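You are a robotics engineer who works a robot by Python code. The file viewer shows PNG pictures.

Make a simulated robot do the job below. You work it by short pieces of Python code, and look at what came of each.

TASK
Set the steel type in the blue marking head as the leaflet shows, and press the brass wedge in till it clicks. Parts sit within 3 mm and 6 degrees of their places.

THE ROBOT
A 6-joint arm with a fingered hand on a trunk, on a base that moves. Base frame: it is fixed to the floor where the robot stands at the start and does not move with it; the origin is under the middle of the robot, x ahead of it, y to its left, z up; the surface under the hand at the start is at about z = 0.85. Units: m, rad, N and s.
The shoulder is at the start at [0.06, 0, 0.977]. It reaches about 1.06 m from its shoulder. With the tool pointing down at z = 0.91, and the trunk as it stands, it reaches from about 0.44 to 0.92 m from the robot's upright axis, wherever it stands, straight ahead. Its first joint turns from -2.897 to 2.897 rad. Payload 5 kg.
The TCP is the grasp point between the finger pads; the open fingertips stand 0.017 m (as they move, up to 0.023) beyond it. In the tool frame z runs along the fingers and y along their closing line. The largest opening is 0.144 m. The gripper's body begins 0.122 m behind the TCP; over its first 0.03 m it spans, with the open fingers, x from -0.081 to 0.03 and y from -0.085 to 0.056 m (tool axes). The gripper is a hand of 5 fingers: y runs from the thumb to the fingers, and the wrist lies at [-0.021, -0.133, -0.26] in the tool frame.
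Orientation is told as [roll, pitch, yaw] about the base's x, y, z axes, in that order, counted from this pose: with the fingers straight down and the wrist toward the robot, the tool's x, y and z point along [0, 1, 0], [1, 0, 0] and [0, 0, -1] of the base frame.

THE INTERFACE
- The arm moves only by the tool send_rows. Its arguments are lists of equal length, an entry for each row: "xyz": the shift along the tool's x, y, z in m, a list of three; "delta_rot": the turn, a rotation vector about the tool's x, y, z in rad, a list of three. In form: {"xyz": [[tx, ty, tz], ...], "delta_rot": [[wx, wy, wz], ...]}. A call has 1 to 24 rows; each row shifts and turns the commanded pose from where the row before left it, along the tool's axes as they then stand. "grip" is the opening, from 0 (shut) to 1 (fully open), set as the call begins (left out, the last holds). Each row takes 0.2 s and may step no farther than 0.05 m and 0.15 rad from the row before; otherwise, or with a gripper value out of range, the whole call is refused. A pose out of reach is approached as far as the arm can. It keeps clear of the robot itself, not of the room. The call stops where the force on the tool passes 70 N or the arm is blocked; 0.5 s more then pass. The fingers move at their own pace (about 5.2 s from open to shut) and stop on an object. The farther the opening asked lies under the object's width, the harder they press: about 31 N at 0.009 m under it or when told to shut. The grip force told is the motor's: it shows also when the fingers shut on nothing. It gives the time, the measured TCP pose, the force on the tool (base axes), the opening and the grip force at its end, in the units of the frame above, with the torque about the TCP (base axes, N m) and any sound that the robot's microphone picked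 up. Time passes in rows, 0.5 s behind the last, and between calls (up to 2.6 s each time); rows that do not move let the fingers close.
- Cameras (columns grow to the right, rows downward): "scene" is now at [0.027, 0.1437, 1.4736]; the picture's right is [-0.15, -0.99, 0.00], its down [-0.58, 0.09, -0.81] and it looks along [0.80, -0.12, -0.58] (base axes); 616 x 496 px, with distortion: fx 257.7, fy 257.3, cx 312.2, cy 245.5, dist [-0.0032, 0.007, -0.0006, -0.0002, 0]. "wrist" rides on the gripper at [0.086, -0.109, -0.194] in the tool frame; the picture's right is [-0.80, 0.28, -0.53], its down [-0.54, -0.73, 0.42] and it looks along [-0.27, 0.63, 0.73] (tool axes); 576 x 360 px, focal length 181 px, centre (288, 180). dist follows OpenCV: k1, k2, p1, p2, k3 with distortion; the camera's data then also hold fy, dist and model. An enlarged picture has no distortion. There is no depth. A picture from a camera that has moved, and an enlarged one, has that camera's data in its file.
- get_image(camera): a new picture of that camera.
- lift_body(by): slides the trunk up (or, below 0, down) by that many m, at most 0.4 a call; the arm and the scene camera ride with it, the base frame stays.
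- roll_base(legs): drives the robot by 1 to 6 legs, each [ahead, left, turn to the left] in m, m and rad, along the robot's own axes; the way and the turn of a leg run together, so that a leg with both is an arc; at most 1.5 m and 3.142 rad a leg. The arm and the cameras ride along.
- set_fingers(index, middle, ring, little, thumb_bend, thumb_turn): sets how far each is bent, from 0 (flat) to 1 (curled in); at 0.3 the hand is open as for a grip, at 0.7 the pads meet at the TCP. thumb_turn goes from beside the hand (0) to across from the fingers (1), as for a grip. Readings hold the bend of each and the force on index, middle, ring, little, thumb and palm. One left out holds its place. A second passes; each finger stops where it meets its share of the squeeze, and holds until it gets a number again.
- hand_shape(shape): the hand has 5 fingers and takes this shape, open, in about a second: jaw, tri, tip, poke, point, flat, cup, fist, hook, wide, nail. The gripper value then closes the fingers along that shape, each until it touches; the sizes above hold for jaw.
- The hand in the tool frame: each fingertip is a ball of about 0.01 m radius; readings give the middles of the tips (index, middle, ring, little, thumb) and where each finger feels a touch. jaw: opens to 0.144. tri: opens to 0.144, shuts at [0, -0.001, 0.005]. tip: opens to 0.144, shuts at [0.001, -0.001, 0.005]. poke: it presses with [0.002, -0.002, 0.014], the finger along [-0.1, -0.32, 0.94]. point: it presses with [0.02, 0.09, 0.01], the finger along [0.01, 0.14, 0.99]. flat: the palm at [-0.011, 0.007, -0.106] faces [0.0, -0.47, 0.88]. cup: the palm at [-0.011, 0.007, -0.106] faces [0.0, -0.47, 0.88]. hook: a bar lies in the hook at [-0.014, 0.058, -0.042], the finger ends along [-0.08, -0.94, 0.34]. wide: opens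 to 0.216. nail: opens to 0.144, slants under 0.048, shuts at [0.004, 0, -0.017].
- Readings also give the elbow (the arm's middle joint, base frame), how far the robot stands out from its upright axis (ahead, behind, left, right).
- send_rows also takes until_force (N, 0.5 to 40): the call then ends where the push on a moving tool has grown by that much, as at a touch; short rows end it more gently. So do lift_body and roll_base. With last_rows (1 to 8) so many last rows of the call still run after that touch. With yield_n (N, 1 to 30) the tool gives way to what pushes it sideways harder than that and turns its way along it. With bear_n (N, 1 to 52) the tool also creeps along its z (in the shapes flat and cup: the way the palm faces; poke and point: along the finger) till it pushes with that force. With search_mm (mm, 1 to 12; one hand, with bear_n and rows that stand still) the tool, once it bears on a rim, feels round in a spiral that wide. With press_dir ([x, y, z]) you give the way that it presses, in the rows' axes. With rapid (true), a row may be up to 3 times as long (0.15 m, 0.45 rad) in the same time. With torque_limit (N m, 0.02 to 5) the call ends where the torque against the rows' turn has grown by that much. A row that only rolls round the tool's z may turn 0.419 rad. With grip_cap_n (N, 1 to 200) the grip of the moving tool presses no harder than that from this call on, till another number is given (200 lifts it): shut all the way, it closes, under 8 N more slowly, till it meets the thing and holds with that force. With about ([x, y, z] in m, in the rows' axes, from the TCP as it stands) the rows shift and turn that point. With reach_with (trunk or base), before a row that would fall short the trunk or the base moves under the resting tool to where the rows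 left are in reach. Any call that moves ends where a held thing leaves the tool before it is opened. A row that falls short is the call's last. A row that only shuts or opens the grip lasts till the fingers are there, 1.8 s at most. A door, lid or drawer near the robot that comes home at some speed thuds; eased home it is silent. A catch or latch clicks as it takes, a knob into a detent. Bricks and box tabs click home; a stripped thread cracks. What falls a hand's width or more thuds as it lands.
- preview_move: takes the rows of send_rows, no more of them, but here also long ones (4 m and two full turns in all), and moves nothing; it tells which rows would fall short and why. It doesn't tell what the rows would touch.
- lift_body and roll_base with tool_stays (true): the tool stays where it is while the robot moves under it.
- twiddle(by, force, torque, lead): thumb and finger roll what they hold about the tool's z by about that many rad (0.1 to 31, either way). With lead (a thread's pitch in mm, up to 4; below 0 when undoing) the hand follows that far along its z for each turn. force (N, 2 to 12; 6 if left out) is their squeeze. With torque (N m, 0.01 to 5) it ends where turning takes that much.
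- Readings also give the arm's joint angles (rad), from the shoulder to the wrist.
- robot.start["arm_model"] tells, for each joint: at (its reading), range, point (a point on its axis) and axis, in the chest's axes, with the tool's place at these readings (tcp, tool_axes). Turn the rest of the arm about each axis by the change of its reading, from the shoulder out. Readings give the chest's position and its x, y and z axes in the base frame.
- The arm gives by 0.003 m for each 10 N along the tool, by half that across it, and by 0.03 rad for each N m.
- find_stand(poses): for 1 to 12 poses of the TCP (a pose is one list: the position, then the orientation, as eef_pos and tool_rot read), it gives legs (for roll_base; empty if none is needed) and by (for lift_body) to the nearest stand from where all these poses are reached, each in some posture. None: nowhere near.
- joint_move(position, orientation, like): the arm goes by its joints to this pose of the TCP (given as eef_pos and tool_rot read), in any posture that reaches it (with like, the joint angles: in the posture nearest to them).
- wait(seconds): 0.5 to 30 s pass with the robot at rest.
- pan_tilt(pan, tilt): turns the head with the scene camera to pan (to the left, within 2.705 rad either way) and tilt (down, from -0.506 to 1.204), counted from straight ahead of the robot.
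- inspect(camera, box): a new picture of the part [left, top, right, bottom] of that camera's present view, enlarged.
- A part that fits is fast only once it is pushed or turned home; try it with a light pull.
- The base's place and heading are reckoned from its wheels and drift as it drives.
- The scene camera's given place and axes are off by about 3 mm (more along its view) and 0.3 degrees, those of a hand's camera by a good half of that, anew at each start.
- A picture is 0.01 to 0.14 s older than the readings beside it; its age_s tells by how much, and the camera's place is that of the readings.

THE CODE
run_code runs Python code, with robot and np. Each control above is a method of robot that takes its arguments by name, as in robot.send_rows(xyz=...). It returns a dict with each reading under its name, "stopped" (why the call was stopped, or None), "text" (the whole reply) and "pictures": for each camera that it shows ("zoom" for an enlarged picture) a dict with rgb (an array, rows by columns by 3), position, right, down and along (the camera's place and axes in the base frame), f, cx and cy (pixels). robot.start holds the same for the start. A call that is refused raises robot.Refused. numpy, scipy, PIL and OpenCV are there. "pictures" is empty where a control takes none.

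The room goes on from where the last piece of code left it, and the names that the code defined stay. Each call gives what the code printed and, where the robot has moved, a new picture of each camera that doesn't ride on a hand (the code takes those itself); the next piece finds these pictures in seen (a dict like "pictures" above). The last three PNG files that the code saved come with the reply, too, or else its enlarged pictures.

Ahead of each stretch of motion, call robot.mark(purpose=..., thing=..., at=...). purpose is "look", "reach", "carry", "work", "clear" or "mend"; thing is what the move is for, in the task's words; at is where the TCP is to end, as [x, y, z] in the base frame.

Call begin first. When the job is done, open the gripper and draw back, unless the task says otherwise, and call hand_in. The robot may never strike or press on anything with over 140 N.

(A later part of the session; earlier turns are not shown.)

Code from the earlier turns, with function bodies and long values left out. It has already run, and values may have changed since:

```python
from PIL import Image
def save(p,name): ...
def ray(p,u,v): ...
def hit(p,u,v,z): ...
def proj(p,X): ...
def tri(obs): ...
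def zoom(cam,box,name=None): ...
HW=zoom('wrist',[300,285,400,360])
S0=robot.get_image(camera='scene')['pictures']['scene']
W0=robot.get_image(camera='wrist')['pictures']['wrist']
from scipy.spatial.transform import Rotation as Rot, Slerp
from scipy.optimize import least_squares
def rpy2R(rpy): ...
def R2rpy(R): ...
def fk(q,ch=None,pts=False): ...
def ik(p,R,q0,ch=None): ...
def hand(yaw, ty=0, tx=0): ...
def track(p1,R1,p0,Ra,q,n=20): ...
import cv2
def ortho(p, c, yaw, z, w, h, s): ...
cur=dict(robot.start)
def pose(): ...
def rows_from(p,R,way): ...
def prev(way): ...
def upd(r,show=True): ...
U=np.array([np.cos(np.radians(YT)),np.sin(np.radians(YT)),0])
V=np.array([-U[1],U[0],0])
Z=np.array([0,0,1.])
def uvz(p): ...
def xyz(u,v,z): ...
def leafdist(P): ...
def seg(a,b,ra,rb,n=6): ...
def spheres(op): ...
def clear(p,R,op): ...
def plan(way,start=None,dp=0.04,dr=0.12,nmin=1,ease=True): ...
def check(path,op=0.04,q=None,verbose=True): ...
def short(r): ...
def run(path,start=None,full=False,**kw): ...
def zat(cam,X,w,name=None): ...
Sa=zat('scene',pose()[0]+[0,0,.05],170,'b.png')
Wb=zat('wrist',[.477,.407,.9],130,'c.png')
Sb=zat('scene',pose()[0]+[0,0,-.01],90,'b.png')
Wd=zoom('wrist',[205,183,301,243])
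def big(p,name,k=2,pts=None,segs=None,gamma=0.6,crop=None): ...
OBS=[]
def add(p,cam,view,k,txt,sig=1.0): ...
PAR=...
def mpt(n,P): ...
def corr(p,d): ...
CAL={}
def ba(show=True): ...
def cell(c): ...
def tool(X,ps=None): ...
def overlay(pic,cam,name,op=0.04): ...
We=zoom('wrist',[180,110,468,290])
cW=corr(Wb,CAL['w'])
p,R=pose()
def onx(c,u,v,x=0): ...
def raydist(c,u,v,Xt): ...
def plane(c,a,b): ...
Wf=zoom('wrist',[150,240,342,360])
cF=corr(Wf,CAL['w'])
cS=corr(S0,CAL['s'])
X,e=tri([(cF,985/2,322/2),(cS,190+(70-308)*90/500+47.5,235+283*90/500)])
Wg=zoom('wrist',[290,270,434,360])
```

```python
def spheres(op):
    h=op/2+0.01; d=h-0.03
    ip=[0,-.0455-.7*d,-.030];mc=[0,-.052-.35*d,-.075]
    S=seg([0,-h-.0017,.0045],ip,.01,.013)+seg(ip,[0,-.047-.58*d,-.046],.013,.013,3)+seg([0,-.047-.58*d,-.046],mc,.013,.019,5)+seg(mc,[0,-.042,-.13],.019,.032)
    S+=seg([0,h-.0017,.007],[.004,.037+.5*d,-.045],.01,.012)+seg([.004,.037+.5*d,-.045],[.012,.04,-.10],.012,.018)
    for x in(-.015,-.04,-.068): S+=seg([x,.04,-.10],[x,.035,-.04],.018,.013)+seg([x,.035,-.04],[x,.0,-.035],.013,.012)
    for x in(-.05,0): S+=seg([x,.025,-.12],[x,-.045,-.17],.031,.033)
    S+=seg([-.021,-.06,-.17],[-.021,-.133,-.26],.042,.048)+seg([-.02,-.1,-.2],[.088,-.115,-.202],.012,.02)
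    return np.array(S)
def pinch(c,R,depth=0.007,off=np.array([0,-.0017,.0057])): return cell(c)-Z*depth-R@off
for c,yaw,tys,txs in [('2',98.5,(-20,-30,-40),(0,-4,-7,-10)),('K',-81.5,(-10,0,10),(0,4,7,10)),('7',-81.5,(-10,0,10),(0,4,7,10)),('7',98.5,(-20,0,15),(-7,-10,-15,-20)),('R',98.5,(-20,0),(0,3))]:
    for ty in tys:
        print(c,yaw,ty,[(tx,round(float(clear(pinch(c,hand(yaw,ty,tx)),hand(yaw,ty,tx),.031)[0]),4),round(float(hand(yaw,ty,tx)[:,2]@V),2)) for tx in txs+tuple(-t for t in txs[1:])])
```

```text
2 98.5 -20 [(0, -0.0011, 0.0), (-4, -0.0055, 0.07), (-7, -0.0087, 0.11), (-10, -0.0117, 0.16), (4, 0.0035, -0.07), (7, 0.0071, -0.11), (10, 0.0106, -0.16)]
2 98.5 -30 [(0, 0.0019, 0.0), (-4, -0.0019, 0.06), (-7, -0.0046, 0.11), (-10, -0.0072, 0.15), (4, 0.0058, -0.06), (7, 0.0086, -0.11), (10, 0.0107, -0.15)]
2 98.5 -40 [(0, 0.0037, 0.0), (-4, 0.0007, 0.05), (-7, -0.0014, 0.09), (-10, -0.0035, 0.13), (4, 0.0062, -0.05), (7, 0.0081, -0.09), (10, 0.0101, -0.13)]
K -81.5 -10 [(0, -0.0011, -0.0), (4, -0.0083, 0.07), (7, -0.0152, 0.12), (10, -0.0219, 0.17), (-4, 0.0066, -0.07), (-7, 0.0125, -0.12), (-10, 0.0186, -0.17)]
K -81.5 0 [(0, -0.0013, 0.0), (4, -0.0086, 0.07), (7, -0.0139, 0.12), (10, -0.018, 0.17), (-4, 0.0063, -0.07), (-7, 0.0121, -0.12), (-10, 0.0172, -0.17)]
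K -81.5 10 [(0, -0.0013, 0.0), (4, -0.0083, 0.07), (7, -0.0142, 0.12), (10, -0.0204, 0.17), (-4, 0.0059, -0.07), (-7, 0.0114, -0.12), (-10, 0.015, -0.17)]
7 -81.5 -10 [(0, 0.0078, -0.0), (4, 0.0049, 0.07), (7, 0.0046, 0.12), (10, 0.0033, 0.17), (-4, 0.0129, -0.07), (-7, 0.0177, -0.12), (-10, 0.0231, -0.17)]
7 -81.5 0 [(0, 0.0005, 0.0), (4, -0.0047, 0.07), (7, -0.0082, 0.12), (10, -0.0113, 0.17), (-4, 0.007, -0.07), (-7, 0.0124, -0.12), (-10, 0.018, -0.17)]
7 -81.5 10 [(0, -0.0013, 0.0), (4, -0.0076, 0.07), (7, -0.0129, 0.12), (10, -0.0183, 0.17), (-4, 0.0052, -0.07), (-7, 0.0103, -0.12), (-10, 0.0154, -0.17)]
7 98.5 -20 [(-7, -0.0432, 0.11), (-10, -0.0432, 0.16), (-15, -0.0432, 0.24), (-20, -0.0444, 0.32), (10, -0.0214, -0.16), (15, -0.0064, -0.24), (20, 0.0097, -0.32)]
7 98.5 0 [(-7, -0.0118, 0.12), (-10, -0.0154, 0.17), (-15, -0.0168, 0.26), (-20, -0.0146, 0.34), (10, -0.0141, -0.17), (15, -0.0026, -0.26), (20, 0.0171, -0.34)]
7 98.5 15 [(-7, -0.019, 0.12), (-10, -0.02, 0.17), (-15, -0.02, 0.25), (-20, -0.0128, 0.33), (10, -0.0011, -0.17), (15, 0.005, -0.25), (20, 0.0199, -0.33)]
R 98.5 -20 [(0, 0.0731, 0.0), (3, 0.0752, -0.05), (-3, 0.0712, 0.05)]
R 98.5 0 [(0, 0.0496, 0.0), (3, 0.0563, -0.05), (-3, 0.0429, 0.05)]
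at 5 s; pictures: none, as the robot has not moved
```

```python
def run(path,start=None,full=False,**kw):
    p,R=start if start is not None else pose()
    X,W=rows_from(p,R,path)
    for i in range(0,len(X),24):
        r=upd(robot.send_rows(xyz=X[i:i+24],delta_rot=W[i:i+24],**kw),full)
        if not full: short(r)
        if r['stopped']: return r
    p,R=pose();print('  off uvz mm',(uvz(p-path[-1][0])*1e3).round(1),'rot',Rot.from_matrix(R@path[-1][1].T).as_rotvec().round(4),'tips',r['fingertips'][0],r['fingertips'][4],[ (k,r[k]) for k in r if 'sound' in k or 'touch' in k])
    return r
R2=hand(98.5,-30,4);g=pinch('2',R2,0.0075)
path=plan([(g+0.012*V+0.045*Z-0.012*U,R2),(g+0.018*Z,R2)],dp=0.02,dr=0.07)
q,mn=check(path,0.032)
if mn>0.004:
    r=run(path,grip=0.031/0.144)
    W2=zat('wrist',cell('2')-0.02*U+.01*V,110);big(W2,'a.png',pts=[mpt(c+t+k,PAR) for c in '2PR' for t in 'tp' for k in('NL','NR','FR')]) if False else big(corr(W2,CAL['w']),'a.png',pts=[mpt(c+t+k,PAR) for c in '2PR' for t in 'tp' for k in('NL','NR','FR')])
    S2=zat('scene',cell('2'),80);big(S2,'b.png')
```

```text
0 [0.495 0.354 0.962] [-0.72 -0.02  0.    1.98  0.42  0.73 -1.72] err 0.0000 clr 0.043 [ 0.   -0.03 -0.01] arm 0.159
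1 [0.505 0.353 0.957] [-0.74 -0.01  0.    1.99  0.41  0.66 -1.71] err 0.0000 clr 0.037 [ 0.   -0.04 -0.02] arm 0.159
2 [0.514 0.35  0.95 ] [-0.75 -0.01  0.    2.01  0.4   0.58 -1.7 ] err 0.0000 clr 0.030 [ 0.   -0.04 -0.02] arm 0.159
3 [0.522 0.347 0.94 ] [-0.75 -0.    0.    2.03  0.42  0.52 -1.72] err 0.0000 clr 0.021 [ 0.   -0.04 -0.03] arm 0.153
4 [0.528 0.34  0.925] [-0.73  0.02  0.    2.05  0.49  0.5  -1.8 ] err 0.0000 clr 0.010 [ 0.   -0.04 -0.03] arm 0.140
5 [0.531 0.337 0.917] [-0.72  0.03  0.    2.06  0.53  0.49 -1.84] err 0.0000 clr 0.007 [ 0.   -0.04 -0.03] arm 0.134
t 6.9 stop None uvz [0.5304 0.3365 0.9189] rot [-0.523, 0.069, 1.721] F [0.1, 0.3, -0.6] T [0.02, -0.01, 0.01] w 0.0321 ff 0.2 [0.0, 0.0, 0.0, 0.0, 0.0, 0.0]
  off uvz mm [-0.2 -0.1  1.4] rot [0.0007 0.0007 0.0018] tips [-0.0002, 0.0253, 0.0043] [-0.0002, -0.0261, 0.0042] []
at 7 s; pictures: scene, a.png, b.png
```

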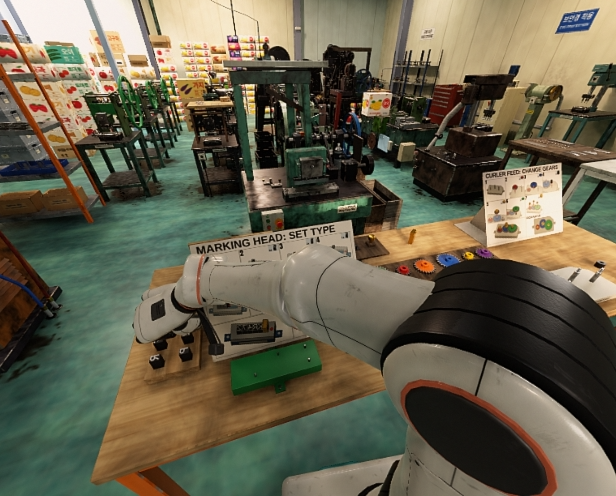

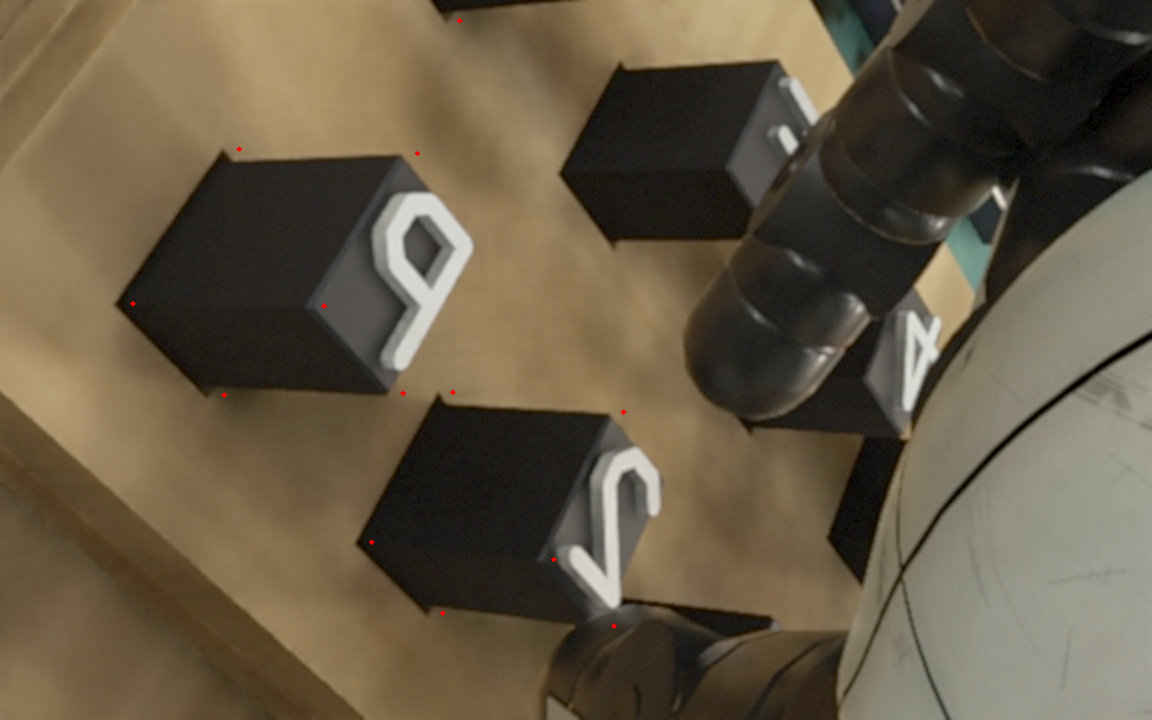

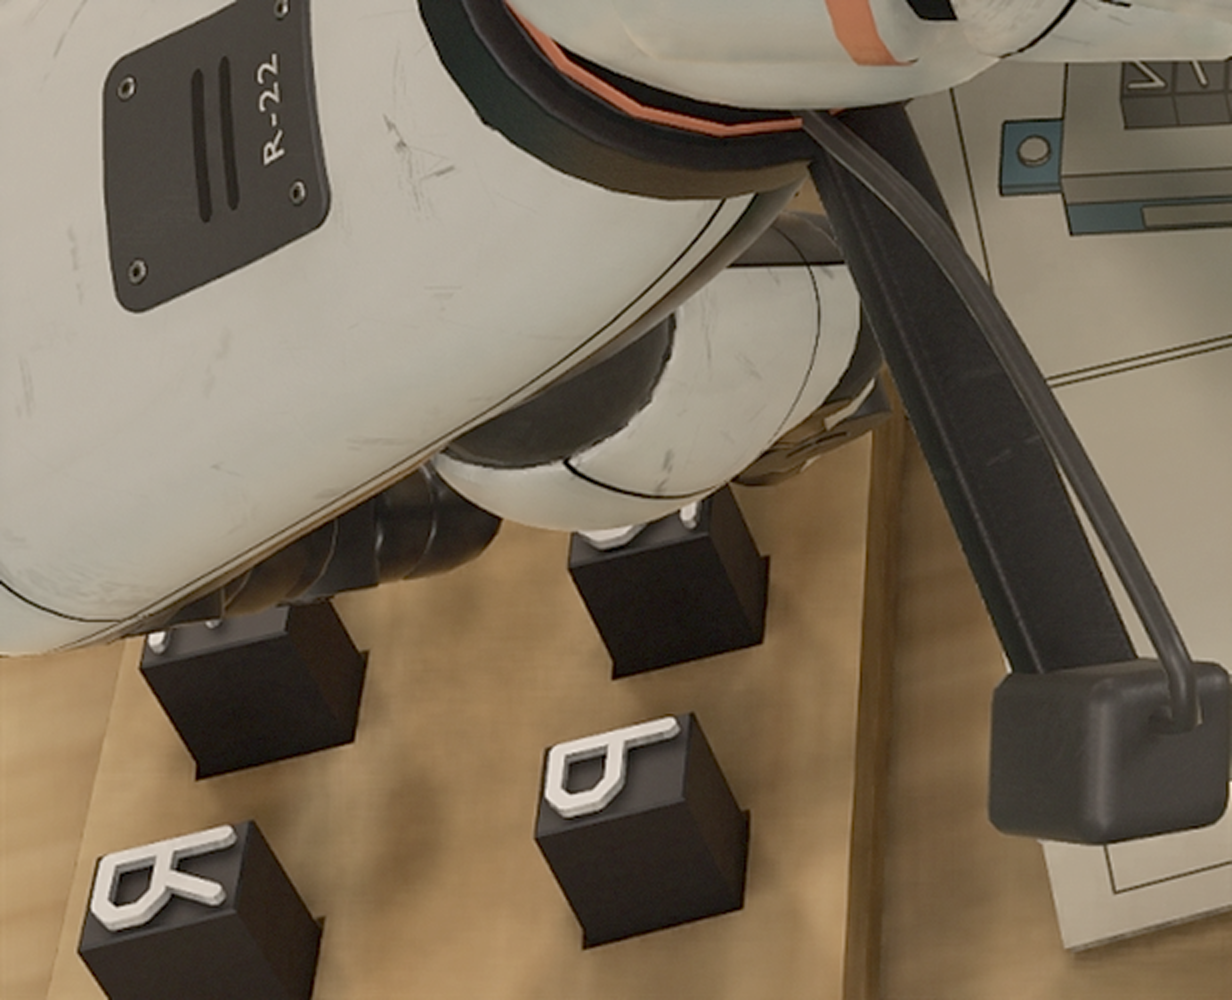

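```python
def camtool(pic,ps):
    p,R=ps;M=np.array([pic['right'],pic['down'],pic['along']]).T
    return (np.array(pic['position'])-p)@R,Rot.from_matrix(R.T@M).as_rotvec()
print(camtool(HW,(np.array(robot.start['eef_pos']),rpy2R(robot.start['tool_rot']))))
for w in (Wb,Wd,We,W2): print(camtool(w,w['pose']),w['position'])
rr=robot.get_image(camera='wrist');print(rr['text'],rr.keys(),rr['pictures']['wrist']['position'])
add(W2,'w','w2',2,'PpNL 223 150;PpNR 115 303;PpFR 207 396;PtNL 401 155;PtNR 309 306;PtFR 387 394;2pNL 439 394;2pNR 357 542;2pFR 428 615;2tNL 609 414;2tNR 540 559;FpNL 621 63;FpNR 559 174;FpFR 613 248;FtNL 778 60;FtNR 727 169;4pFR 751 434;4tNR 864 375;4tFR 900 438')
add(S2,'s','s2',2,'2pNL 611 679;2pNR 763 643;2pFR 770 555;2tNL 568 569;PtNL 534 838;PtFR 694 712;PpNL 583 950;PpNR 744 908;PpFR 750 809;FpNL 195 780;FpNR 355 741;FpFR 369 649;FtNL 139 668;RtNL 77 951;RtFR 254 820;RpFR 325 916')
import inspect as _i
def ba(show=True,sp=.0007,sr=.0015):
    keys=list(PAR);views=sorted({o[2] for o in OBS});n=len(keys)
    def un(x): return dict(zip(keys,x[:n])),{'s':x[n:n+6],'w':x[n+6:n+12]},{v:x[n+12+6*i:n+18+6*i] for i,v in enumerate(views)}
    G={}
    for o in OBS: G.setdefault(id(o[0]),[]).append(o)
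    O=[o for g in G.values() for o in g];names={o[3] for o in O}
    def f(x):
        P,C,D=un(x);r=[];M={nm:mpt(nm,P) for nm in names}
        for g in G.values():
            c=corr(g[0][0],C[g[0][1]]+D[g[0][2]])
            r+=list(((proj(c,np.array([M[o[3]] for o in g]))-np.array([o[4] for o in g]))/np.array([[o[5]] for o in g])).ravel())
        r+=list(C['s']/[.002,.002,.004,.004,.004,.004])+list(C['w']/[.0012,.0012,.002,.0025,.0025,.0025])
        for v in views: r+=list(D[v]/[sp,sp,sp,sr,sr,sr])
        return np.array(r)
    s=least_squares(f,np.r_[[PAR[k] for k in keys],np.zeros(12+6*len(views))],x_scale=1e-3,loss='soft_l1',f_scale=2)
    P,C,D=un(s.x);PAR.update(P);CAL.update(C);CAL.update(D)
    sd=np.sqrt(np.diag(np.linalg.pinv(s.jac.T@s.jac)))
    if show:
        print({k:(round(float(P[k]),4),round(float(e),4)) for k,e in zip(keys,sd)});print(C);print(D)
        rr=s.fun[:2*len(O)].reshape(-1,2);print('rms',rr.std(),[(o[2],o[3],r.round(1)) for o,r in zip(O,rr) if np.abs(r).max()>2.5])
ba()
print(uvz(cell('2')),tool(cell('2')))
```

```text
(array([ 0.0886, -0.1082, -0.1925]), array([-0.6104,  0.8004,  2.4839]))
(array([ 0.0839, -0.1077, -0.1957]), array([-0.6102,  0.8018,  2.4832])) [0.3043 0.2951 1.1179]
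(array([ 0.0839, -0.1077, -0.1957]), array([-0.6102,  0.8018,  2.4832])) [0.3043 0.2951 1.1179]
(array([ 0.0839, -0.1077, -0.1957]), array([-0.6102,  0.8018,  2.4832])) [0.3043 0.2951 1.1179]
(array([ 0.0849, -0.1088, -0.1937]), array([-0.6085,  0.805 ,  2.4815])) [0.3214 0.287  1.0515]
taken dict_keys(['stopped', 'text', 'taken', 'pictures']) [0.3214 0.287  1.0515]
{'tx': (0.4293, 0.001), 'ty': (0.4025, 0.0013), 'tyaw': (0.1479, 0.0024), 'pu': (0.0501, 0.0002), 'pv': (0.064, 0.0003), 'zt': (0.9003, 0.0021), 'zp': (0.8708, 0.0022), 'ta': (0.0079, 0.0001), 'tb': (0.0109, 0.0001), 'pa': (0.0089, 0.0001), 'pb': (0.0119, 0.0001), 'hx': (0.4211, 0.0016), 'hy': (-0.2528, 0.0026), 'hyaw': (0.1412, 0.0031), 'hz': (0.8914, 0.0029), 'hb': (0.8503, 0.0032), 'sw': (0.0113, 0.0002), 'sl': (0.0974, 0.0009), 'hw': (0.0276, 0.0002), 'hl0': (0.0188, 0.0004), 'hl1': (0.1158, 0.001)}
{'s': array([-0.0041, -0.0007,  0.0019, -0.0015,  0.0007,  0.0001]), 'w': array([ 0.0008,  0.0005,  0.0012,  0.0005, -0.0008, -0.0023])}
{'s0': array([-0.0002, -0.0001, -0.    , -0.0001,  0.0002,  0.0002]), 's2': array([-0.0001,  0.    ,  0.0001, -0.0001, -0.0001, -0.0001]), 'w0': array([ 0.0005,  0.0002, -0.0001,  0.0003,  0.0007, -0.0002]), 'w1': array([-0.0006,  0.    ,  0.    , -0.0004, -0.0017, -0.0003]), 'w2': array([ 0.0004, -0.    ,  0.0002,  0.0002,  0.0005, -0.0002])}
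rms 0.5467684736380563 []
[0.5342 0.3346 0.9003] [ 0.006  -0.0007  0.0181]
at 7 s; pictures: none, as the robot has not moved
```

```python
CT=np.array([0.086,-0.1087,-0.194]);CR=Rot.from_rotvec([-0.6097,0.8024,2.4829]).as_matrix()
def campose_tcp(pic,d=np.zeros(6)):
    c=corr(pic,d);M=np.array([c['right'],c['down'],c['along']]).T;R=M@CR.T;return c['position']-R@CT,R
def toolcam(pic):
    c=dict(pic);c['position']=CT;c['right'],c['down'],c['along']=CR.T;return corr(c,CAL['w'])
pv_,Rv=campose_tcp(W2,CAL['w2']);print('visual tcp',uvz(pv_),'cam tcp',uvz(campose_tcp(W2)[0]),'read',uvz(pose()[0]),'fk',uvz(fk(np.array(cur['joint angles']),np.array(cur['chest position']))[0]))
print('w1 visual',uvz(campose_tcp(Wd,CAL['w1'])[0]),uvz(campose_tcp(Wd)[0]),uvz(Wd['pose'][0]))
print('w0 visual',uvz(campose_tcp(HW,CAL['w0'])[0]),uvz(campose_tcp(HW)[0]),uvz(np.array(robot.start['eef_pos'])))
Wt=zat('wrist',pose()[0],100)
tc=toolcam(Wt);im=cv2.resize((255*(np.asarray(Wt['rgb'])/255.)**.5).astype(np.uint8),None,fx=2,fy=2)
for t in ([0,.0253,.0052],[0,-.0265,.0042]):
    t=np.array(t);d=t-tc['position'];d/=np.linalg.norm(d);a=np.cross(d,[0,0,1]);a/=np.linalg.norm(a);b=np.cross(d,a)
    pts=proj(tc,np.array([t+.01*(a*np.cos(s)+b*np.sin(s)) for s in np.linspace(0,6.283,40)]))*2+.5
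    cv2.polylines(im,[pts.astype(np.int32)],True,(0,255,0),1)
    for e,col in zip(np.eye(3),[(255,0,0),(0,255,0),(0,0,255)]): cv2.line(im,tuple((proj(tc,t)*2).astype(int)),tuple((proj(tc,t+.005*e)*2).astype(int)),col,1)
Image.fromarray(im).save('a.png')
```

```text
visual tcp [0.5315 0.3373 0.9194] cam tcp [0.5312 0.3369 0.9191] read [0.5304 0.3365 0.9189] fk [0.5318 0.3362 0.9215]
w1 visual [0.491  0.3551 0.9639] [0.4915 0.3554 0.9647] [0.49   0.3546 0.9623]
w0 visual [ 0.4787 -0.0032  1.0851] [ 0.4787 -0.0027  1.0848] [ 0.4782 -0.005   1.0864]
at 7 s; pictures: a.png
```

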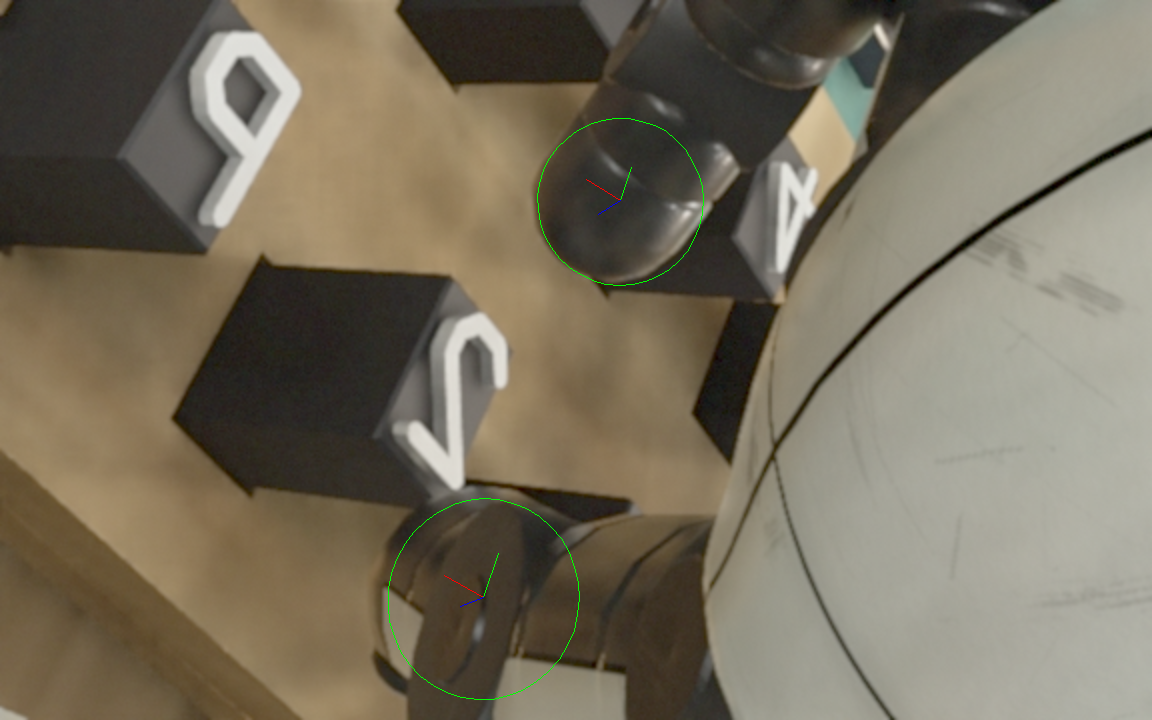

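```python
CMD=[pv_.copy(),R2.copy()]
def campose(): return campose_tcp(robot.get_image(camera='wrist')['pictures']['wrist'])
def run(path,full=False,**kw):
    X,W=rows_from(*CMD,path)
    for i in range(0,len(X),24):
        r=upd(robot.send_rows(xyz=X[i:i+24],delta_rot=W[i:i+24],**kw),full)
        if not full: short(r)
        if r['stopped']: break
    pc,Rc=campose();p,R=pose()
    if r['stopped']: CMD[:]=[(2*pc+p)/3,Rot.from_matrix([Rc,R]).mean().as_matrix()];print(r['text'])
    else: CMD[:]=[np.array(path[-1][0],float),path[-1][1]]
    print('  cmd',uvz(CMD[0]),'read-cmd',(uvz(p-CMD[0])*1e3).round(1),'cam-cmd',(uvz(pc-CMD[0])*1e3).round(1),'rot',Rot.from_matrix(Rc@CMD[1].T).as_rotvec().round(4),'tips',r['fingertips'][0],r['fingertips'][4],[(k,r[k]) for k in r if k not in robot.start and k not in('pictures',) and 'allow' not in k])
    return r
def go(way,dp=0.04,dr=0.12,nmin=1,**kw): return run(plan(way,start=CMD,dp=dp,dr=dr,nmin=nmin),**kw)
def stay(n=1,**kw): return run([tuple(CMD)]*n,**kw)
OFF=np.array([0,-.0006,.0048])
g=pinch('2',R2,0.008,OFF);print(uvz(g),clear(g,R2,.032))
r=go([(g,R2)],dp=0.008,until_force=4)
if not r['stopped']:
    W3=zat('wrist',CMD[0]-0.01*Z,100);big(W3,'a.png')
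    r=stay(3,grip=0,grip_cap_n=18)
    W4=zat('wrist',CMD[0]-0.01*Z,100);big(W4,'b.png')
```

```text
[0.5318 0.3355 0.8964] (np.float64(0.0033844299125118382), array([ 0.    , -0.0462, -0.0532,  0.0145]))
t 8.4 stop None uvz [0.53   0.3349 0.8948] rot [-0.521, 0.069, 1.721] F [0.2, -0.7, 0.3] T [-0.01, -0.01, 0.0] w 0.0321 ff 0.0 [0.0, 0.0, 0.1, 0.1, 0.1, 0.0]
  cmd [0.5318 0.3355 0.8964] read-cmd [-1.8 -0.5 -1.6] cam-cmd [-1.7  2.2  0. ] rot [0.0032 0.0032 0.0024] tips [-0.0002, 0.0253, 0.0043] [-0.0002, -0.0261, 0.0042] []
t 10.5 stop None uvz [0.5301 0.3349 0.8951] rot [-0.523, 0.068, 1.721] F [-0.4, -0.8, 0.6] T [0.01, 0.0, 0.01] w 0.0183 ff 18.1 [16.7, 0.0, 0.1, 0.0, 16.2, 0.1]
  cmd [0.5318 0.3355 0.8964] read-cmd [-1.7 -0.5 -1.3] cam-cmd [-1.6  2.1  0.3] rot [0.0046 0.0028 0.0024] tips [0.0006, 0.0161, 0.0048] [-0.0007, -0.0216, 0.0035] [('mean force', [0.05, -0.05, 0.07]), ('touch', [[0.001, 0.0089, 0.0061], None, None, None, [-0.0006, -0.013, 0.0034]])]
at 10 s; pictures: scene, a.png, b.png
```

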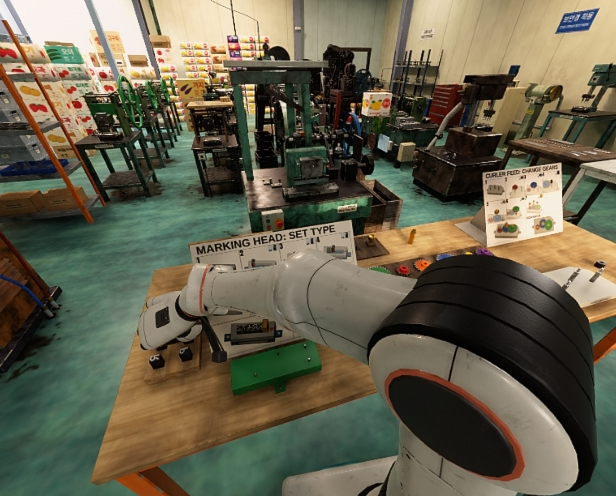

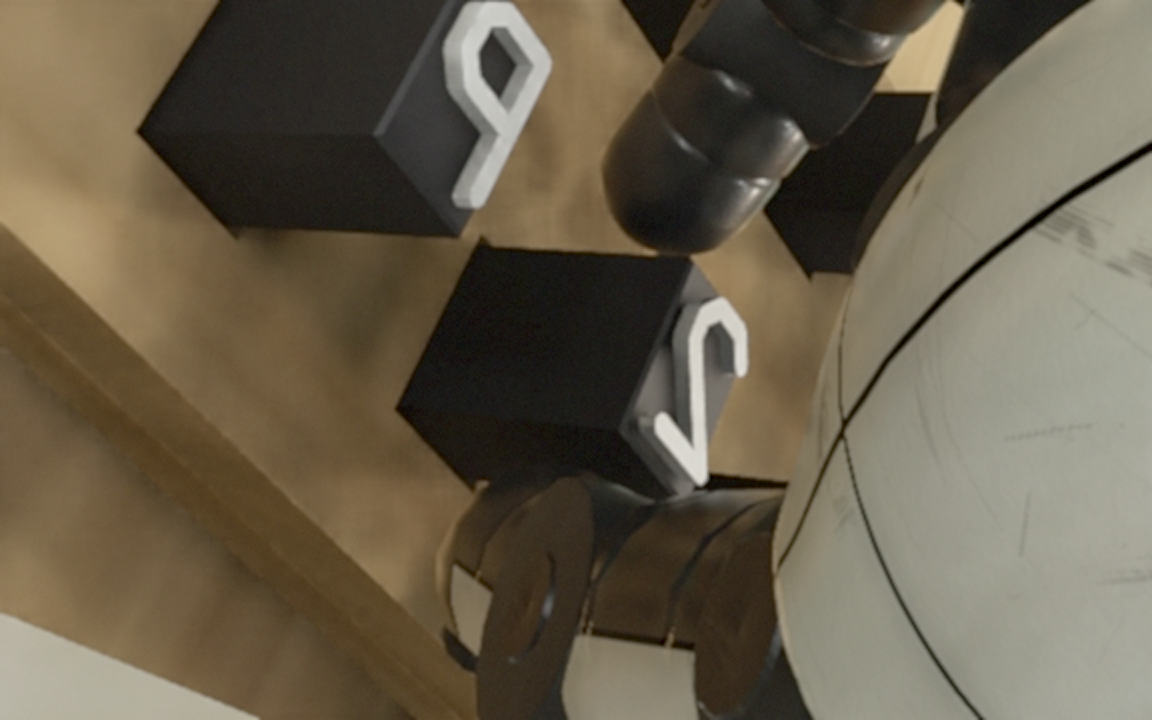

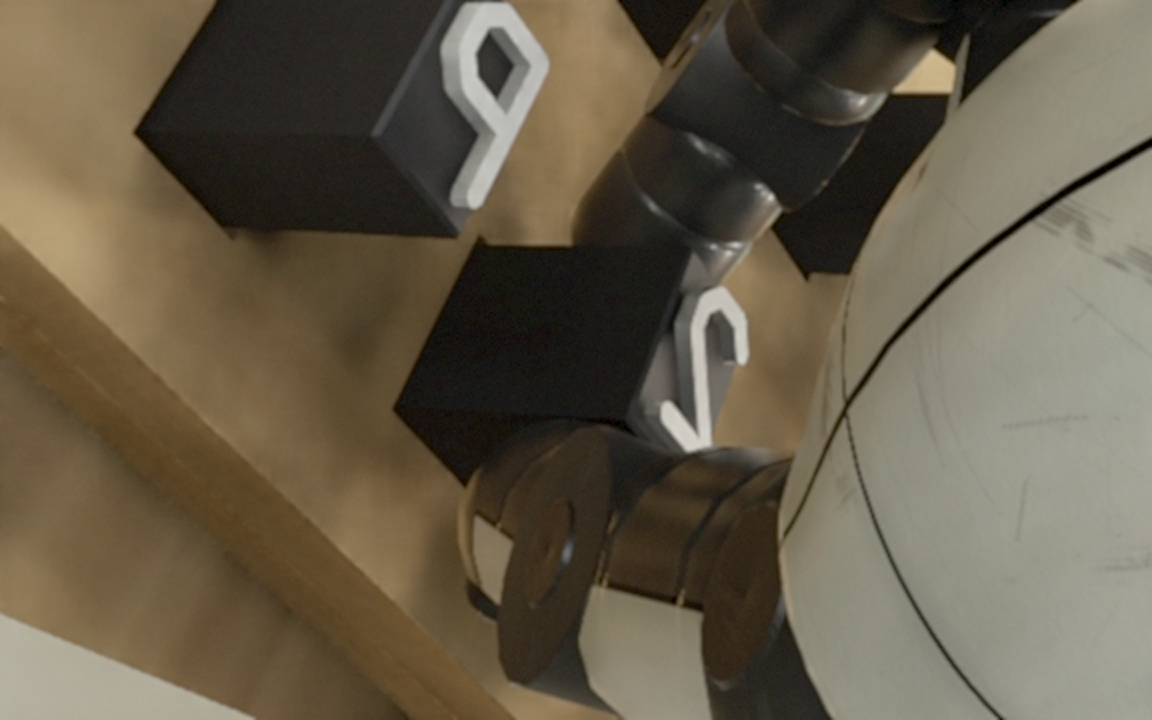

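```python
def HU(): return np.array([np.cos(PAR['hyaw']),np.sin(PAR['hyaw']),0])
def HV(): u=HU();return np.array([-u[1],u[0],0])
def slotp(s,dz=0,du=0): return np.array([PAR['hx'],PAR['hy'],PAR['hz']+dz])-s*HV()+du*HU()
def hc(X):
    d=np.asarray(X)-slotp(0);return np.stack([d@HU(),-d@HV(),d[...,2]],-1)*1e3
OFF=np.array([0,-.002,.0045])
RH=hand(8.1,-30,2);hov=slotp(0.011,0.047)-RH@OFF
robot.mark(purpose='carry',thing='steel type 2',at=(slotp(0.0085,0.014)-RH@OFF).tolist())
g=CMD[0].copy()
way=[(g+0.055*Z+0.006*V-0.008*U,R2),(xyz(0.45,0.30,0.975),hand(90,-30,3)),(xyz(0.41,0.0,0.975),hand(50,-28,2)),(hov+0.02*Z+0.05*V,hand(12,-30,2)),(hov,RH)]
path=plan(way,start=(g+0.02*Z,R2),dp=0.045);q,mn=check(path,0.02);print(len(path),mn)
r=go([(g+0.02*Z,R2)],dp=0.008,until_force=6)
W5=zat('wrist',CMD[0]-0.015*Z,100);big(W5,'a.png')
```

```text
0 [0.529 0.34  0.938] [-0.73  0.    0.    2.03  0.45  0.53 -1.77] err 0.0000 clr 0.016 [ 0.   -0.04 -0.03] arm 0.146
1 [0.498 0.333 0.965] [-0.77 -0.11  0.    2.08  0.28  0.54 -1.53] err 0.0000 clr 0.030 [ 0.   -0.02  0.  ] arm 0.191
2 [0.46  0.311 0.974] [-0.81 -0.25  0.    2.19  0.14  0.53 -1.32] err 0.0000 clr 0.051 [ 0.   -0.02  0.  ] arm 0.234
3 [0.442 0.277 0.975] [-0.81 -0.36  0.    2.28 -0.02  0.53 -1.08] err 0.0000 clr 0.059 [0.   0.02 0.01] arm 0.259
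4 [0.433 0.233 0.975] [-0.77 -0.46  0.    2.35 -0.14  0.56 -0.93] err 0.0000 clr 0.061 [-0.07  0.04 -0.04] arm 0.275
5 [0.427 0.189 0.975] [-0.7  -0.55  0.    2.41 -0.19  0.59 -0.88] err 0.0000 clr 0.064 [-0.07  0.04 -0.04] arm 0.286
6 [0.423 0.144 0.975] [-0.61 -0.63  0.    2.46 -0.19  0.63 -0.9 ] err 0.0000 clr 0.067 [-0.07  0.04 -0.04] arm 0.294
7 [0.419 0.099 0.975] [-0.49 -0.7   0.    2.5  -0.16  0.67 -0.96] err 0.0000 clr 0.069 [-0.07  0.04 -0.04] arm 0.300
8 [0.415 0.055 0.975] [-0.35 -0.75  0.    2.52 -0.11  0.71 -1.05] err 0.0000 clr 0.071 [-0.07  0.04 -0.04] arm 0.305
9 [0.411 0.01  0.975] [-0.2  -0.78  0.    2.54 -0.05  0.74 -1.14] err 0.0000 clr 0.075 [-0.07  0.04 -0.04] arm 0.310
10 [ 0.406 -0.035  0.975] [-0.06 -0.8   0.    2.55 -0.02  0.76 -1.2 ] err 0.0000 clr 0.080 [0.   0.02 0.01] arm 0.315
11 [ 0.399 -0.079  0.974] [ 0.09 -0.8   0.    2.55  0.01  0.76 -1.26] err 0.0000 clr 0.084 [0.   0.02 0.01] arm 0.318
12 [ 0.393 -0.124  0.973] [ 0.23 -0.78  0.    2.55  0.05  0.74 -1.31] err 0.0000 clr 0.089 [0.   0.02 0.01] arm 0.320
13 [ 0.388 -0.168  0.97 ] [ 0.35 -0.74  0.    2.53  0.08  0.71 -1.34] err 0.0000 clr 0.094 [0.   0.02 0.01] arm 0.318
14 [ 0.384 -0.213  0.967] [ 0.45 -0.67  0.    2.51  0.11  0.65 -1.34] err 0.0000 clr 0.111 [ 0.    0.03 -0.03] arm 0.314
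15 [ 0.381 -0.258  0.964] [ 0.53 -0.59  0.    2.47  0.1   0.58 -1.28] err 0.0000 clr 0.122 [ 0.01  0.04 -0.1 ] arm 0.305
16 [ 0.381 -0.301  0.952] [ 0.61 -0.48  0.    2.43  0.17  0.5  -1.31] err 0.0000 clr 0.136 [ 0.01  0.04 -0.1 ] arm 0.296
17 [ 0.381 -0.321  0.942] [ 0.65 -0.42  0.    2.42  0.22  0.46 -1.35] err 0.0000 clr 0.146 [ 0.01  0.04 -0.1 ] arm 0.291
18 0.0161898236396536
t 11.8 stop None uvz [0.5312 0.3358 0.9161] rot [-0.523, 0.068, 1.721] F [-0.6, 0.1, -1.3] T [0.0, 0.0, 0.0] w 0.0176 ff 18.0 [15.8, 0.0, 0.1, 0.0, 15.7, 0.1]
  cmd [0.5318 0.3355 0.9164] read-cmd [-0.6  0.3 -0.3] cam-cmd [-0.8  2.5 -0.5] rot [0.0018 0.0017 0.0048] tips [0.0006, 0.0161, 0.0048] [-0.0007, -0.0216, 0.0035] [('touch', [[0.001, 0.0091, 0.0061], None, None, None, [0.0007, -0.0132, 0.0041]])]
at 12 s; pictures: scene, a.png
```

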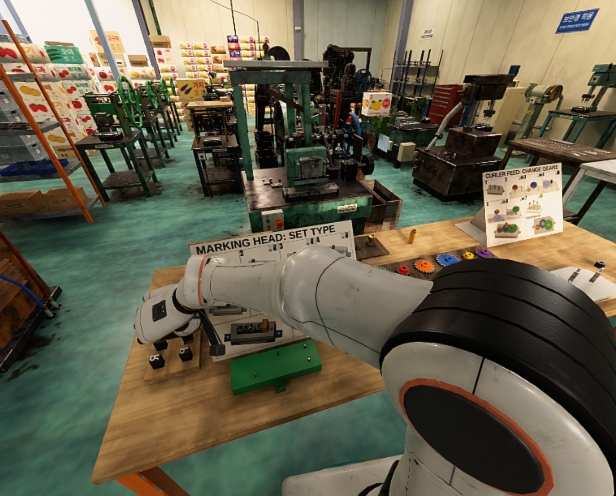

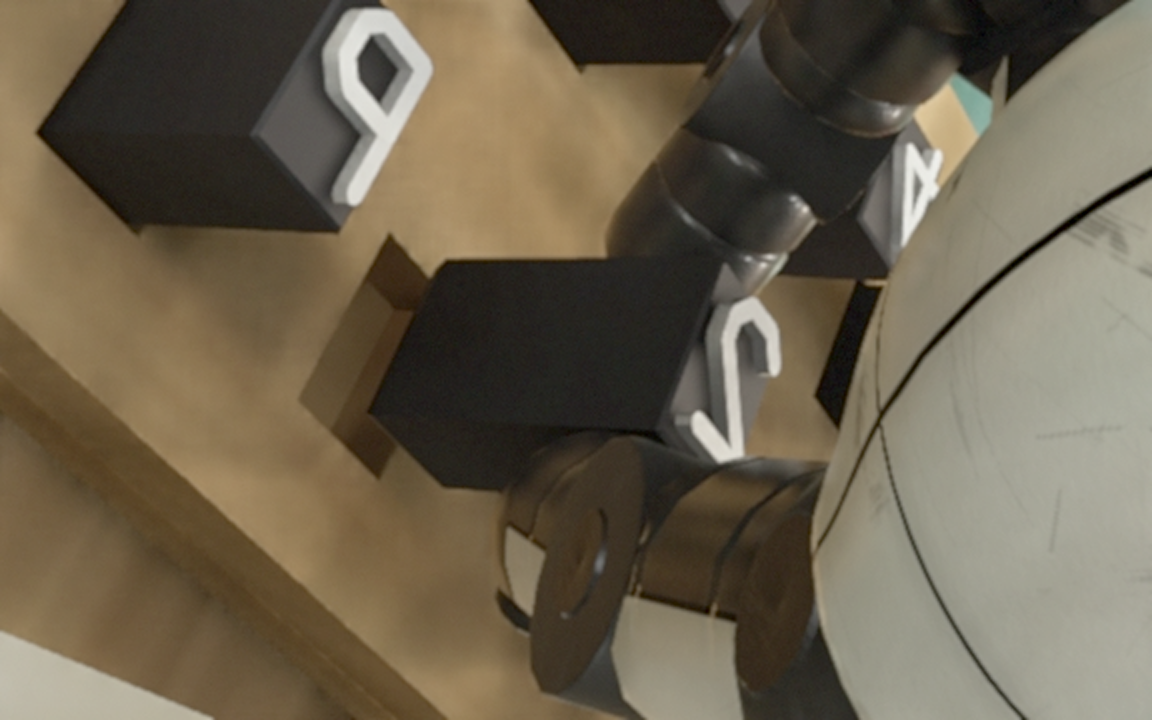

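```python
def prev(path):
    X,W=rows_from(*CMD,path[:24]); return robot.preview_move(xyz=X,delta_rot=W)['text']
way=[(g+0.055*Z+0.006*V-0.008*U,R2),(xyz(0.465,0.29,0.98),hand(90,-29,3)),(xyz(0.44,0.0,0.985),hand(50,-25,2)),(hov+0.02*Z+0.05*V+.008*U,hand(13,-29,2)),(hov,RH)]
path=plan(way,start=CMD,dp=0.045);q,mn=check(path,0.02,verbose=False);t=prev(path);print(len(path),mn,t)
if mn>0.01 and t.startswith('every'):
    r=run(path)
    W6=zat('wrist',slotp(0.03,0.01),130);big(W6,'a.png')
    S6=zat('scene',slotp(0.03,0.01),70);big(S6,'b.png')
```

```text
18 0.01636594746332367 would fall short: row 8, 9, 10, 11, 12, 13, 14 (row 8: the arm would meet the robot's body; short by 0.024 m and 0.052 rad; another posture of the arm reaches the last pose; with reach_with the robot looks for a place from which the rows are in reach)
fingertips at the last pose, as now bent (base frame): [[0.44, -0.261, 0.934], [0.419, -0.231, 1.018], [0.419, -0.246, 1.038], [0.419, -0.258, 1.052], [0.404, -0.267, 0.937]]
at 12 s; pictures: scene
```

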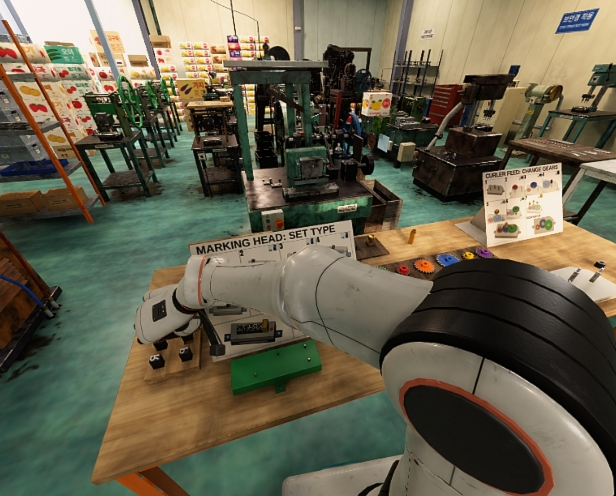

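```python
for um,zm,ym,tm in [(0.46,1.01,60,-15),(0.47,1.03,60,-20),(0.49,1.06,55,-20),(0.45,1.0,65,-10)]:
    way=[(g+0.055*Z+0.006*V-0.008*U,R2),(xyz(max(um,0.475),0.28,(zm+.98)/2),hand(92,(-30+tm)/2,3)),(xyz(um,0.0,zm),hand(ym,tm,2)),(xyz(um-.03,-.18,zm-.015),hand(ym*.6,tm-3,2)),(hov+0.022*Z+0.02*V+.006*U,hand(13,-28,2)),(hov,RH)]
    path=plan(way,start=CMD,dp=0.045);q,mn=check(path,0.02,verbose=False);t=prev(path);print(um,zm,len(path),mn,t[:150])
    if t.startswith('every'): check(path,0.02);break
```

```text
0.46 1.01 19 0.01658345791934606 would fall short: row 15, 16, 17, 18 (row 15: the arm would meet the robot's body; short by 0.033 m and 0.105 rad; another posture of the arm reaches 
0.47 1.03 19 0.016578464884582804 would fall short: row 15, 16, 17, 18 (row 15: the arm would meet the robot's body; short by 0.004 m and 0.017 rad; another posture of the arm reaches 
0.49 1.06 19 0.01691353938949637 would fall short: row 16, 17, 18 (row 16: the arm would meet the robot's body; short by 0.025 m and 0.052 rad; another posture of the arm reaches the 
0.45 1.0 20 0.016470596816671138 would fall short: row 16, 17, 18, 19 (row 16: the arm would meet the robot's body; short by 0.005 m and 0.017 rad; another posture of the arm reaches
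at 12 s; pictures: scene
```

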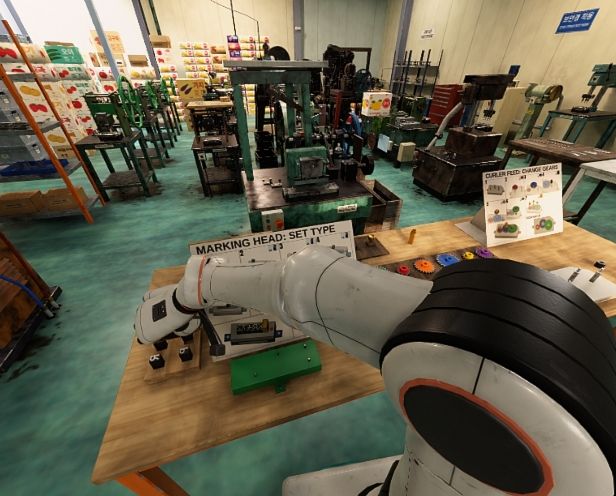

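```python
check(path,0.02);print(t)
for dz in (0.014,0.047,0.08):
  for yaw,ty in [(8,-30),(8,-20),(8,0)]:
    R=hand(yaw,ty,2);p=slotp(0.009,dz)-R@OFF
    q,e=ik(p,R,[.65,-.42,0,2.42,.22,.46,-1.35]);print(dz,ty,q.round(2),robot.find_stand(poses=[list(p)+list(R2rpy(R))])['text'].replace('\n',' '))
```

```text
0 [0.528 0.341 0.937] [-0.73  0.01  0.    2.03  0.45  0.53 -1.77] err 0.0000 clr 0.016 [ 0.   -0.04 -0.03] arm 0.146
1 [0.508 0.331 0.969] [-0.72 -0.07  0.    2.01  0.32  0.65 -1.62] err 0.0000 clr 0.025 [ 0.   -0.03 -0.  ] arm 0.174
2 [0.483 0.299 0.986] [-0.68 -0.15  0.    2.05  0.27  0.77 -1.59] err 0.0000 clr 0.027 [-0.07  0.   -0.04] arm 0.195
3 [0.471 0.259 0.992] [-0.6  -0.23  0.    2.09  0.26  0.86 -1.58] err 0.0000 clr 0.027 [-0.07  0.03 -0.04] arm 0.205
4 [0.466 0.216 0.995] [-0.5  -0.29  0.    2.14  0.27  0.91 -1.6 ] err 0.0000 clr 0.029 [-0.07  0.04 -0.04] arm 0.213
5 [0.462 0.173 0.997] [-0.39 -0.34  0.    2.17  0.27  0.97 -1.64] err 0.0000 clr 0.030 [-0.07  0.04 -0.04] arm 0.219
6 [0.459 0.129 0.998] [-0.27 -0.38  0.    2.19  0.28  1.04 -1.7 ] err 0.0000 clr 0.030 [-0.07  0.04 -0.04] arm 0.223
7 [0.457 0.086 0.999] [-0.14 -0.39  0.    2.2   0.28  1.11 -1.77] err 0.0000 clr 0.030 [-0.07  0.04 -0.04] arm 0.227
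8 [0.454 0.043 1.   ] [-0.01 -0.4   0.    2.2   0.28  1.18 -1.83] err 0.0000 clr 0.031 [-0.07  0.04 -0.04] arm 0.231
9 [ 0.45  -0.001  1.   ] [ 0.12 -0.39  0.    2.19  0.27  1.25 -1.89] err 0.0000 clr 0.033 [-0.07  0.04 -0.04] arm 0.235
10 [ 0.444 -0.044  0.999] [ 0.23 -0.4   0.    2.2   0.27  1.24 -1.9 ] err 0.0000 clr 0.038 [-0.07  0.04 -0.04] arm 0.249
11 [ 0.438 -0.086  0.995] [ 0.34 -0.41  0.    2.22  0.27  1.23 -1.92] err 0.0000 clr 0.044 [-0.07  0.04 -0.04] arm 0.261
12 [ 0.43  -0.129  0.991] [ 0.45 -0.4   0.    2.22  0.29  1.21 -1.93] err 0.0000 clr 0.051 [-0.07  0.04 -0.04] arm 0.274
13 [ 0.422 -0.17   0.986] [ 0.55 -0.39  0.    2.23  0.31  1.17 -1.92] err 0.0000 clr 0.074 [0.   0.02 0.01] arm 0.288
14 [ 0.415 -0.203  0.982] [ 0.6  -0.4   0.    2.25  0.31  1.08 -1.87] err 0.0000 clr 0.090 [0.   0.02 0.01] arm 0.300
15 [ 0.407 -0.232  0.979] [ 0.62 -0.43  0.    2.28  0.31  0.97 -1.8 ] err 0.0000 clr 0.109 [ 0.    0.03 -0.04] arm 0.307
16 [ 0.4   -0.258  0.976] [ 0.64 -0.44  0.    2.31  0.31  0.85 -1.7 ] err 0.0000 clr 0.122 [ 0.01  0.04 -0.09] arm 0.310
17 [ 0.393 -0.283  0.97 ] [ 0.65 -0.46  0.    2.35  0.29  0.71 -1.59] err 0.0000 clr 0.132 [ 0.01  0.04 -0.1 ] arm 0.309
18 [ 0.385 -0.308  0.959] [ 0.65 -0.45  0.    2.39  0.25  0.56 -1.45] err 0.0000 clr 0.143 [ 0.01  0.04 -0.1 ] arm 0.302
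19 [ 0.381 -0.321  0.942] [ 0.65 -0.42  0.    2.42  0.22  0.46 -1.35] err 0.0000 clr 0.146 [ 0.01  0.04 -0.1 ] arm 0.291
would fall short: row 16, 17, 18, 19 (row 16: the arm would meet the robot's body; short by 0.005 m and 0.017 rad; another posture of the arm reaches the last pose; with reach_with the robot looks for a place from which the rows are in reach)
fingertips at the last pose, as now bent (base frame): [[0.44, -0.261, 0.934], [0.419, -0.231, 1.018], [0.419, -0.246, 1.038], [0.419, -0.258, 1.052], [0.404, -0.267, 0.937]]
0.014 -30 [ 0.64 -0.39  0.    2.47  0.32  0.36 -1.4 ] legs: [] by: 0.0
0.014 -20 [ 0.74 -0.3   0.    2.37  0.43  0.59 -1.58] legs: [] by: 0.0
0.014 0 [ 0.89 -0.09  0.    2.15  0.43  1.02 -1.7 ] legs: [] by: 0.0
0.047 -30 [ 0.64 -0.43  0.    2.42  0.2   0.46 -1.32] legs: [] by: 0.1
0.047 -20 [ 0.74 -0.34  0.    2.31  0.33  0.68 -1.51] legs: [] by: 0.0
0.047 0 [ 0.89 -0.13  0.    2.1   0.36  1.1  -1.66] legs: [] by: 0.0
0.08 -30 [ 0.64 -0.46  0.    2.36  0.12  0.56 -1.29] legs: [] by: 0.1
0.08 -20 [ 0.74 -0.37  0.    2.25  0.24  0.77 -1.47] legs: [] by: 0.0
0.08 0 [ 0.89 -0.15  0.    2.04  0.3   1.18 -1.63] legs: [] by: 0.0
at 12 s; pictures: scene
```

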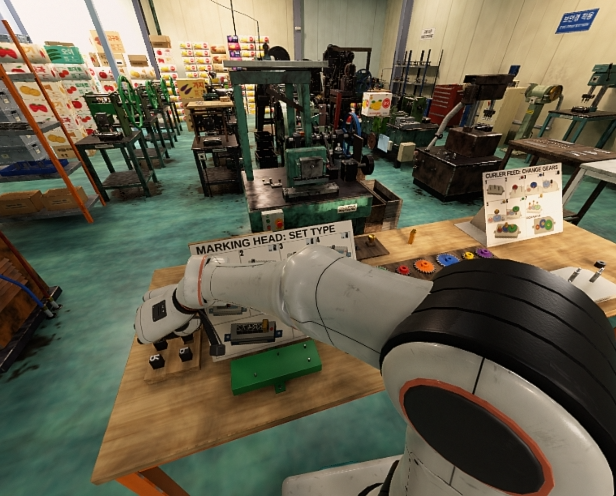

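```python
for by in (0.06,0.1,0.14):
    ch=np.array(cur['chest position'])+by*Z
    print(by,[ik(slotp(0.009,dz)-RH@OFF,RH,[.65,-.42,0,2.42,.22,.46,-1.35],ch)[0].round(2) for dz in(0.012,0.047,0.08)])
    for c in '7K4':
        R=hand(-81.5,0,-6);print('   ',c,ik(pinch(c,R),R,[-.9,.8,0,.9,-1.3,2.3,1.4],ch))
print([round(float(clear(CMD[0]+Z*d,R2,.02)[0]),4) for d in np.arange(0,.11,.01)])
```

```text
0.06 [array([ 0.64, -0.27,  0.  ,  2.56,  0.96,  0.17, -1.96]), array([ 0.64, -0.34,  0.  ,  2.52,  0.51,  0.27, -1.55]), array([ 0.64, -0.39,  0.  ,  2.47,  0.31,  0.37, -1.4 ])]
    7 (array([-0.8856,  1.1099,  0.    ,  0.5951, -1.5665,  2.5139,  1.2429]), np.float64(2.6959327100779063e-13))
    K (array([-0.933 ,  0.919 ,  0.    ,  0.9356, -1.3747,  2.3157,  1.5101]), np.float64(3.474126001414908e-14))
    4 (array([-0.993 ,  1.2076,  0.    ,  0.4171, -1.8337,  2.86  ,  0.9967]), np.float64(1.881898869680041e-12))
0.1 [array([ 0.64, -0.15,  0.  ,  2.57,  1.77,  0.15, -2.77]), array([ 0.64, -0.25,  0.  ,  2.56,  1.06,  0.16, -2.06]), array([ 0.64, -0.33,  0.  ,  2.52,  0.57,  0.25, -1.6 ])]
    7 (array([-0.8855,  1.1317,  0.    ,  0.653 , -1.4532,  2.381 ,  1.3865]), np.float64(8.318490724203445e-09))
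    K (array([-0.933 ,  0.9557,  0.    ,  0.9702, -1.2986,  2.2111,  1.6143]), np.float64(7.632106294152535e-14))
    4 (array([-0.9929,  1.2102,  0.    ,  0.5093, -1.5885,  2.6101,  1.2719]), np.float64(1.6765667137749217e-12))
0.14 [array([ 0.64, -0.02,  0.  ,  2.57, -0.64, -0.23, -0.17]), array([ 0.64, -0.13,  0.  ,  2.57,  1.87,  0.15, -2.87]), array([ 0.64, -0.24,  0.  ,  2.57,  1.2 ,  0.15, -2.2 ])]
    7 (array([-0.8855,  1.1698,  0.    ,  0.6814, -1.3751,  2.2805,  1.4912]), np.float64(1.3330857658115168e-08))
    K (array([-0.933 ,  1.002 ,  0.    ,  0.9884, -1.2393,  2.1219,  1.7001]), np.float64(1.6469922643995756e-12))
    4 (array([-0.9929,  1.2415,  0.    ,  0.5491, -1.4667,  2.4736,  1.4173]), np.float64(8.796442726529423e-09))
[0.0091, 0.0098, 0.0106, 0.0124, 0.015, 0.0175, 0.0201, 0.0226, 0.0251, 0.0278, 0.0302]
at 12 s; pictures: none, as the robot has not moved
```

```python
for s0 in (0.03,0.04):
    hov=slotp(s0,0.046)-RH@OFF
    way=[(g+0.055*Z+0.006*V-0.008*U,R2),(xyz(0.47,0.28,.985),hand(92,-21,3)),(xyz(.445,0.0,.99),hand(65,-10,2)),(xyz(.42,-.19,.975),hand(38,-13,2)),(hov+0.014*Z+0.02*V+.005*U,hand(13,-27,2)),(hov,RH)]
    path=plan(way,start=CMD,dp=0.045);q,mn=check(path,0.02,verbose=False)
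    ext=[(slotp(s0,0.012)-RH@OFF,RH),(slotp(0.005,0.012)-RH@OFF,RH),(slotp(0.008,0.035)-RH@OFF,RH)]
    print(s0,len(path),mn,q,prev(path+ext)[:200])
```

```text
0.03 20 0.01639490149937234 [ 0.6925 -0.3772  0.      2.3869  0.3049  0.4613 -1.4659] every row is in reach
fingertips at the last pose, as now bent (base frame): [[0.44, -0.258, 0.922], [0.419, -0.228, 1.006], [0.419, -0.243, 1.026], [0.419, -0.255, 1.04], [0.403, -0.264, 0.925]]
0.04 20 0.016389108742638152 [ 0.7148 -0.3533  0.      2.3685  0.3429  0.4655 -1.5198] every row is in reach
fingertips at the last pose, as now bent (base frame): [[0.44, -0.258, 0.922], [0.419, -0.228, 1.006], [0.419, -0.243, 1.026], [0.419, -0.254, 1.04], [0.403, -0.263, 0.925]]
at 12 s; pictures: scene
```

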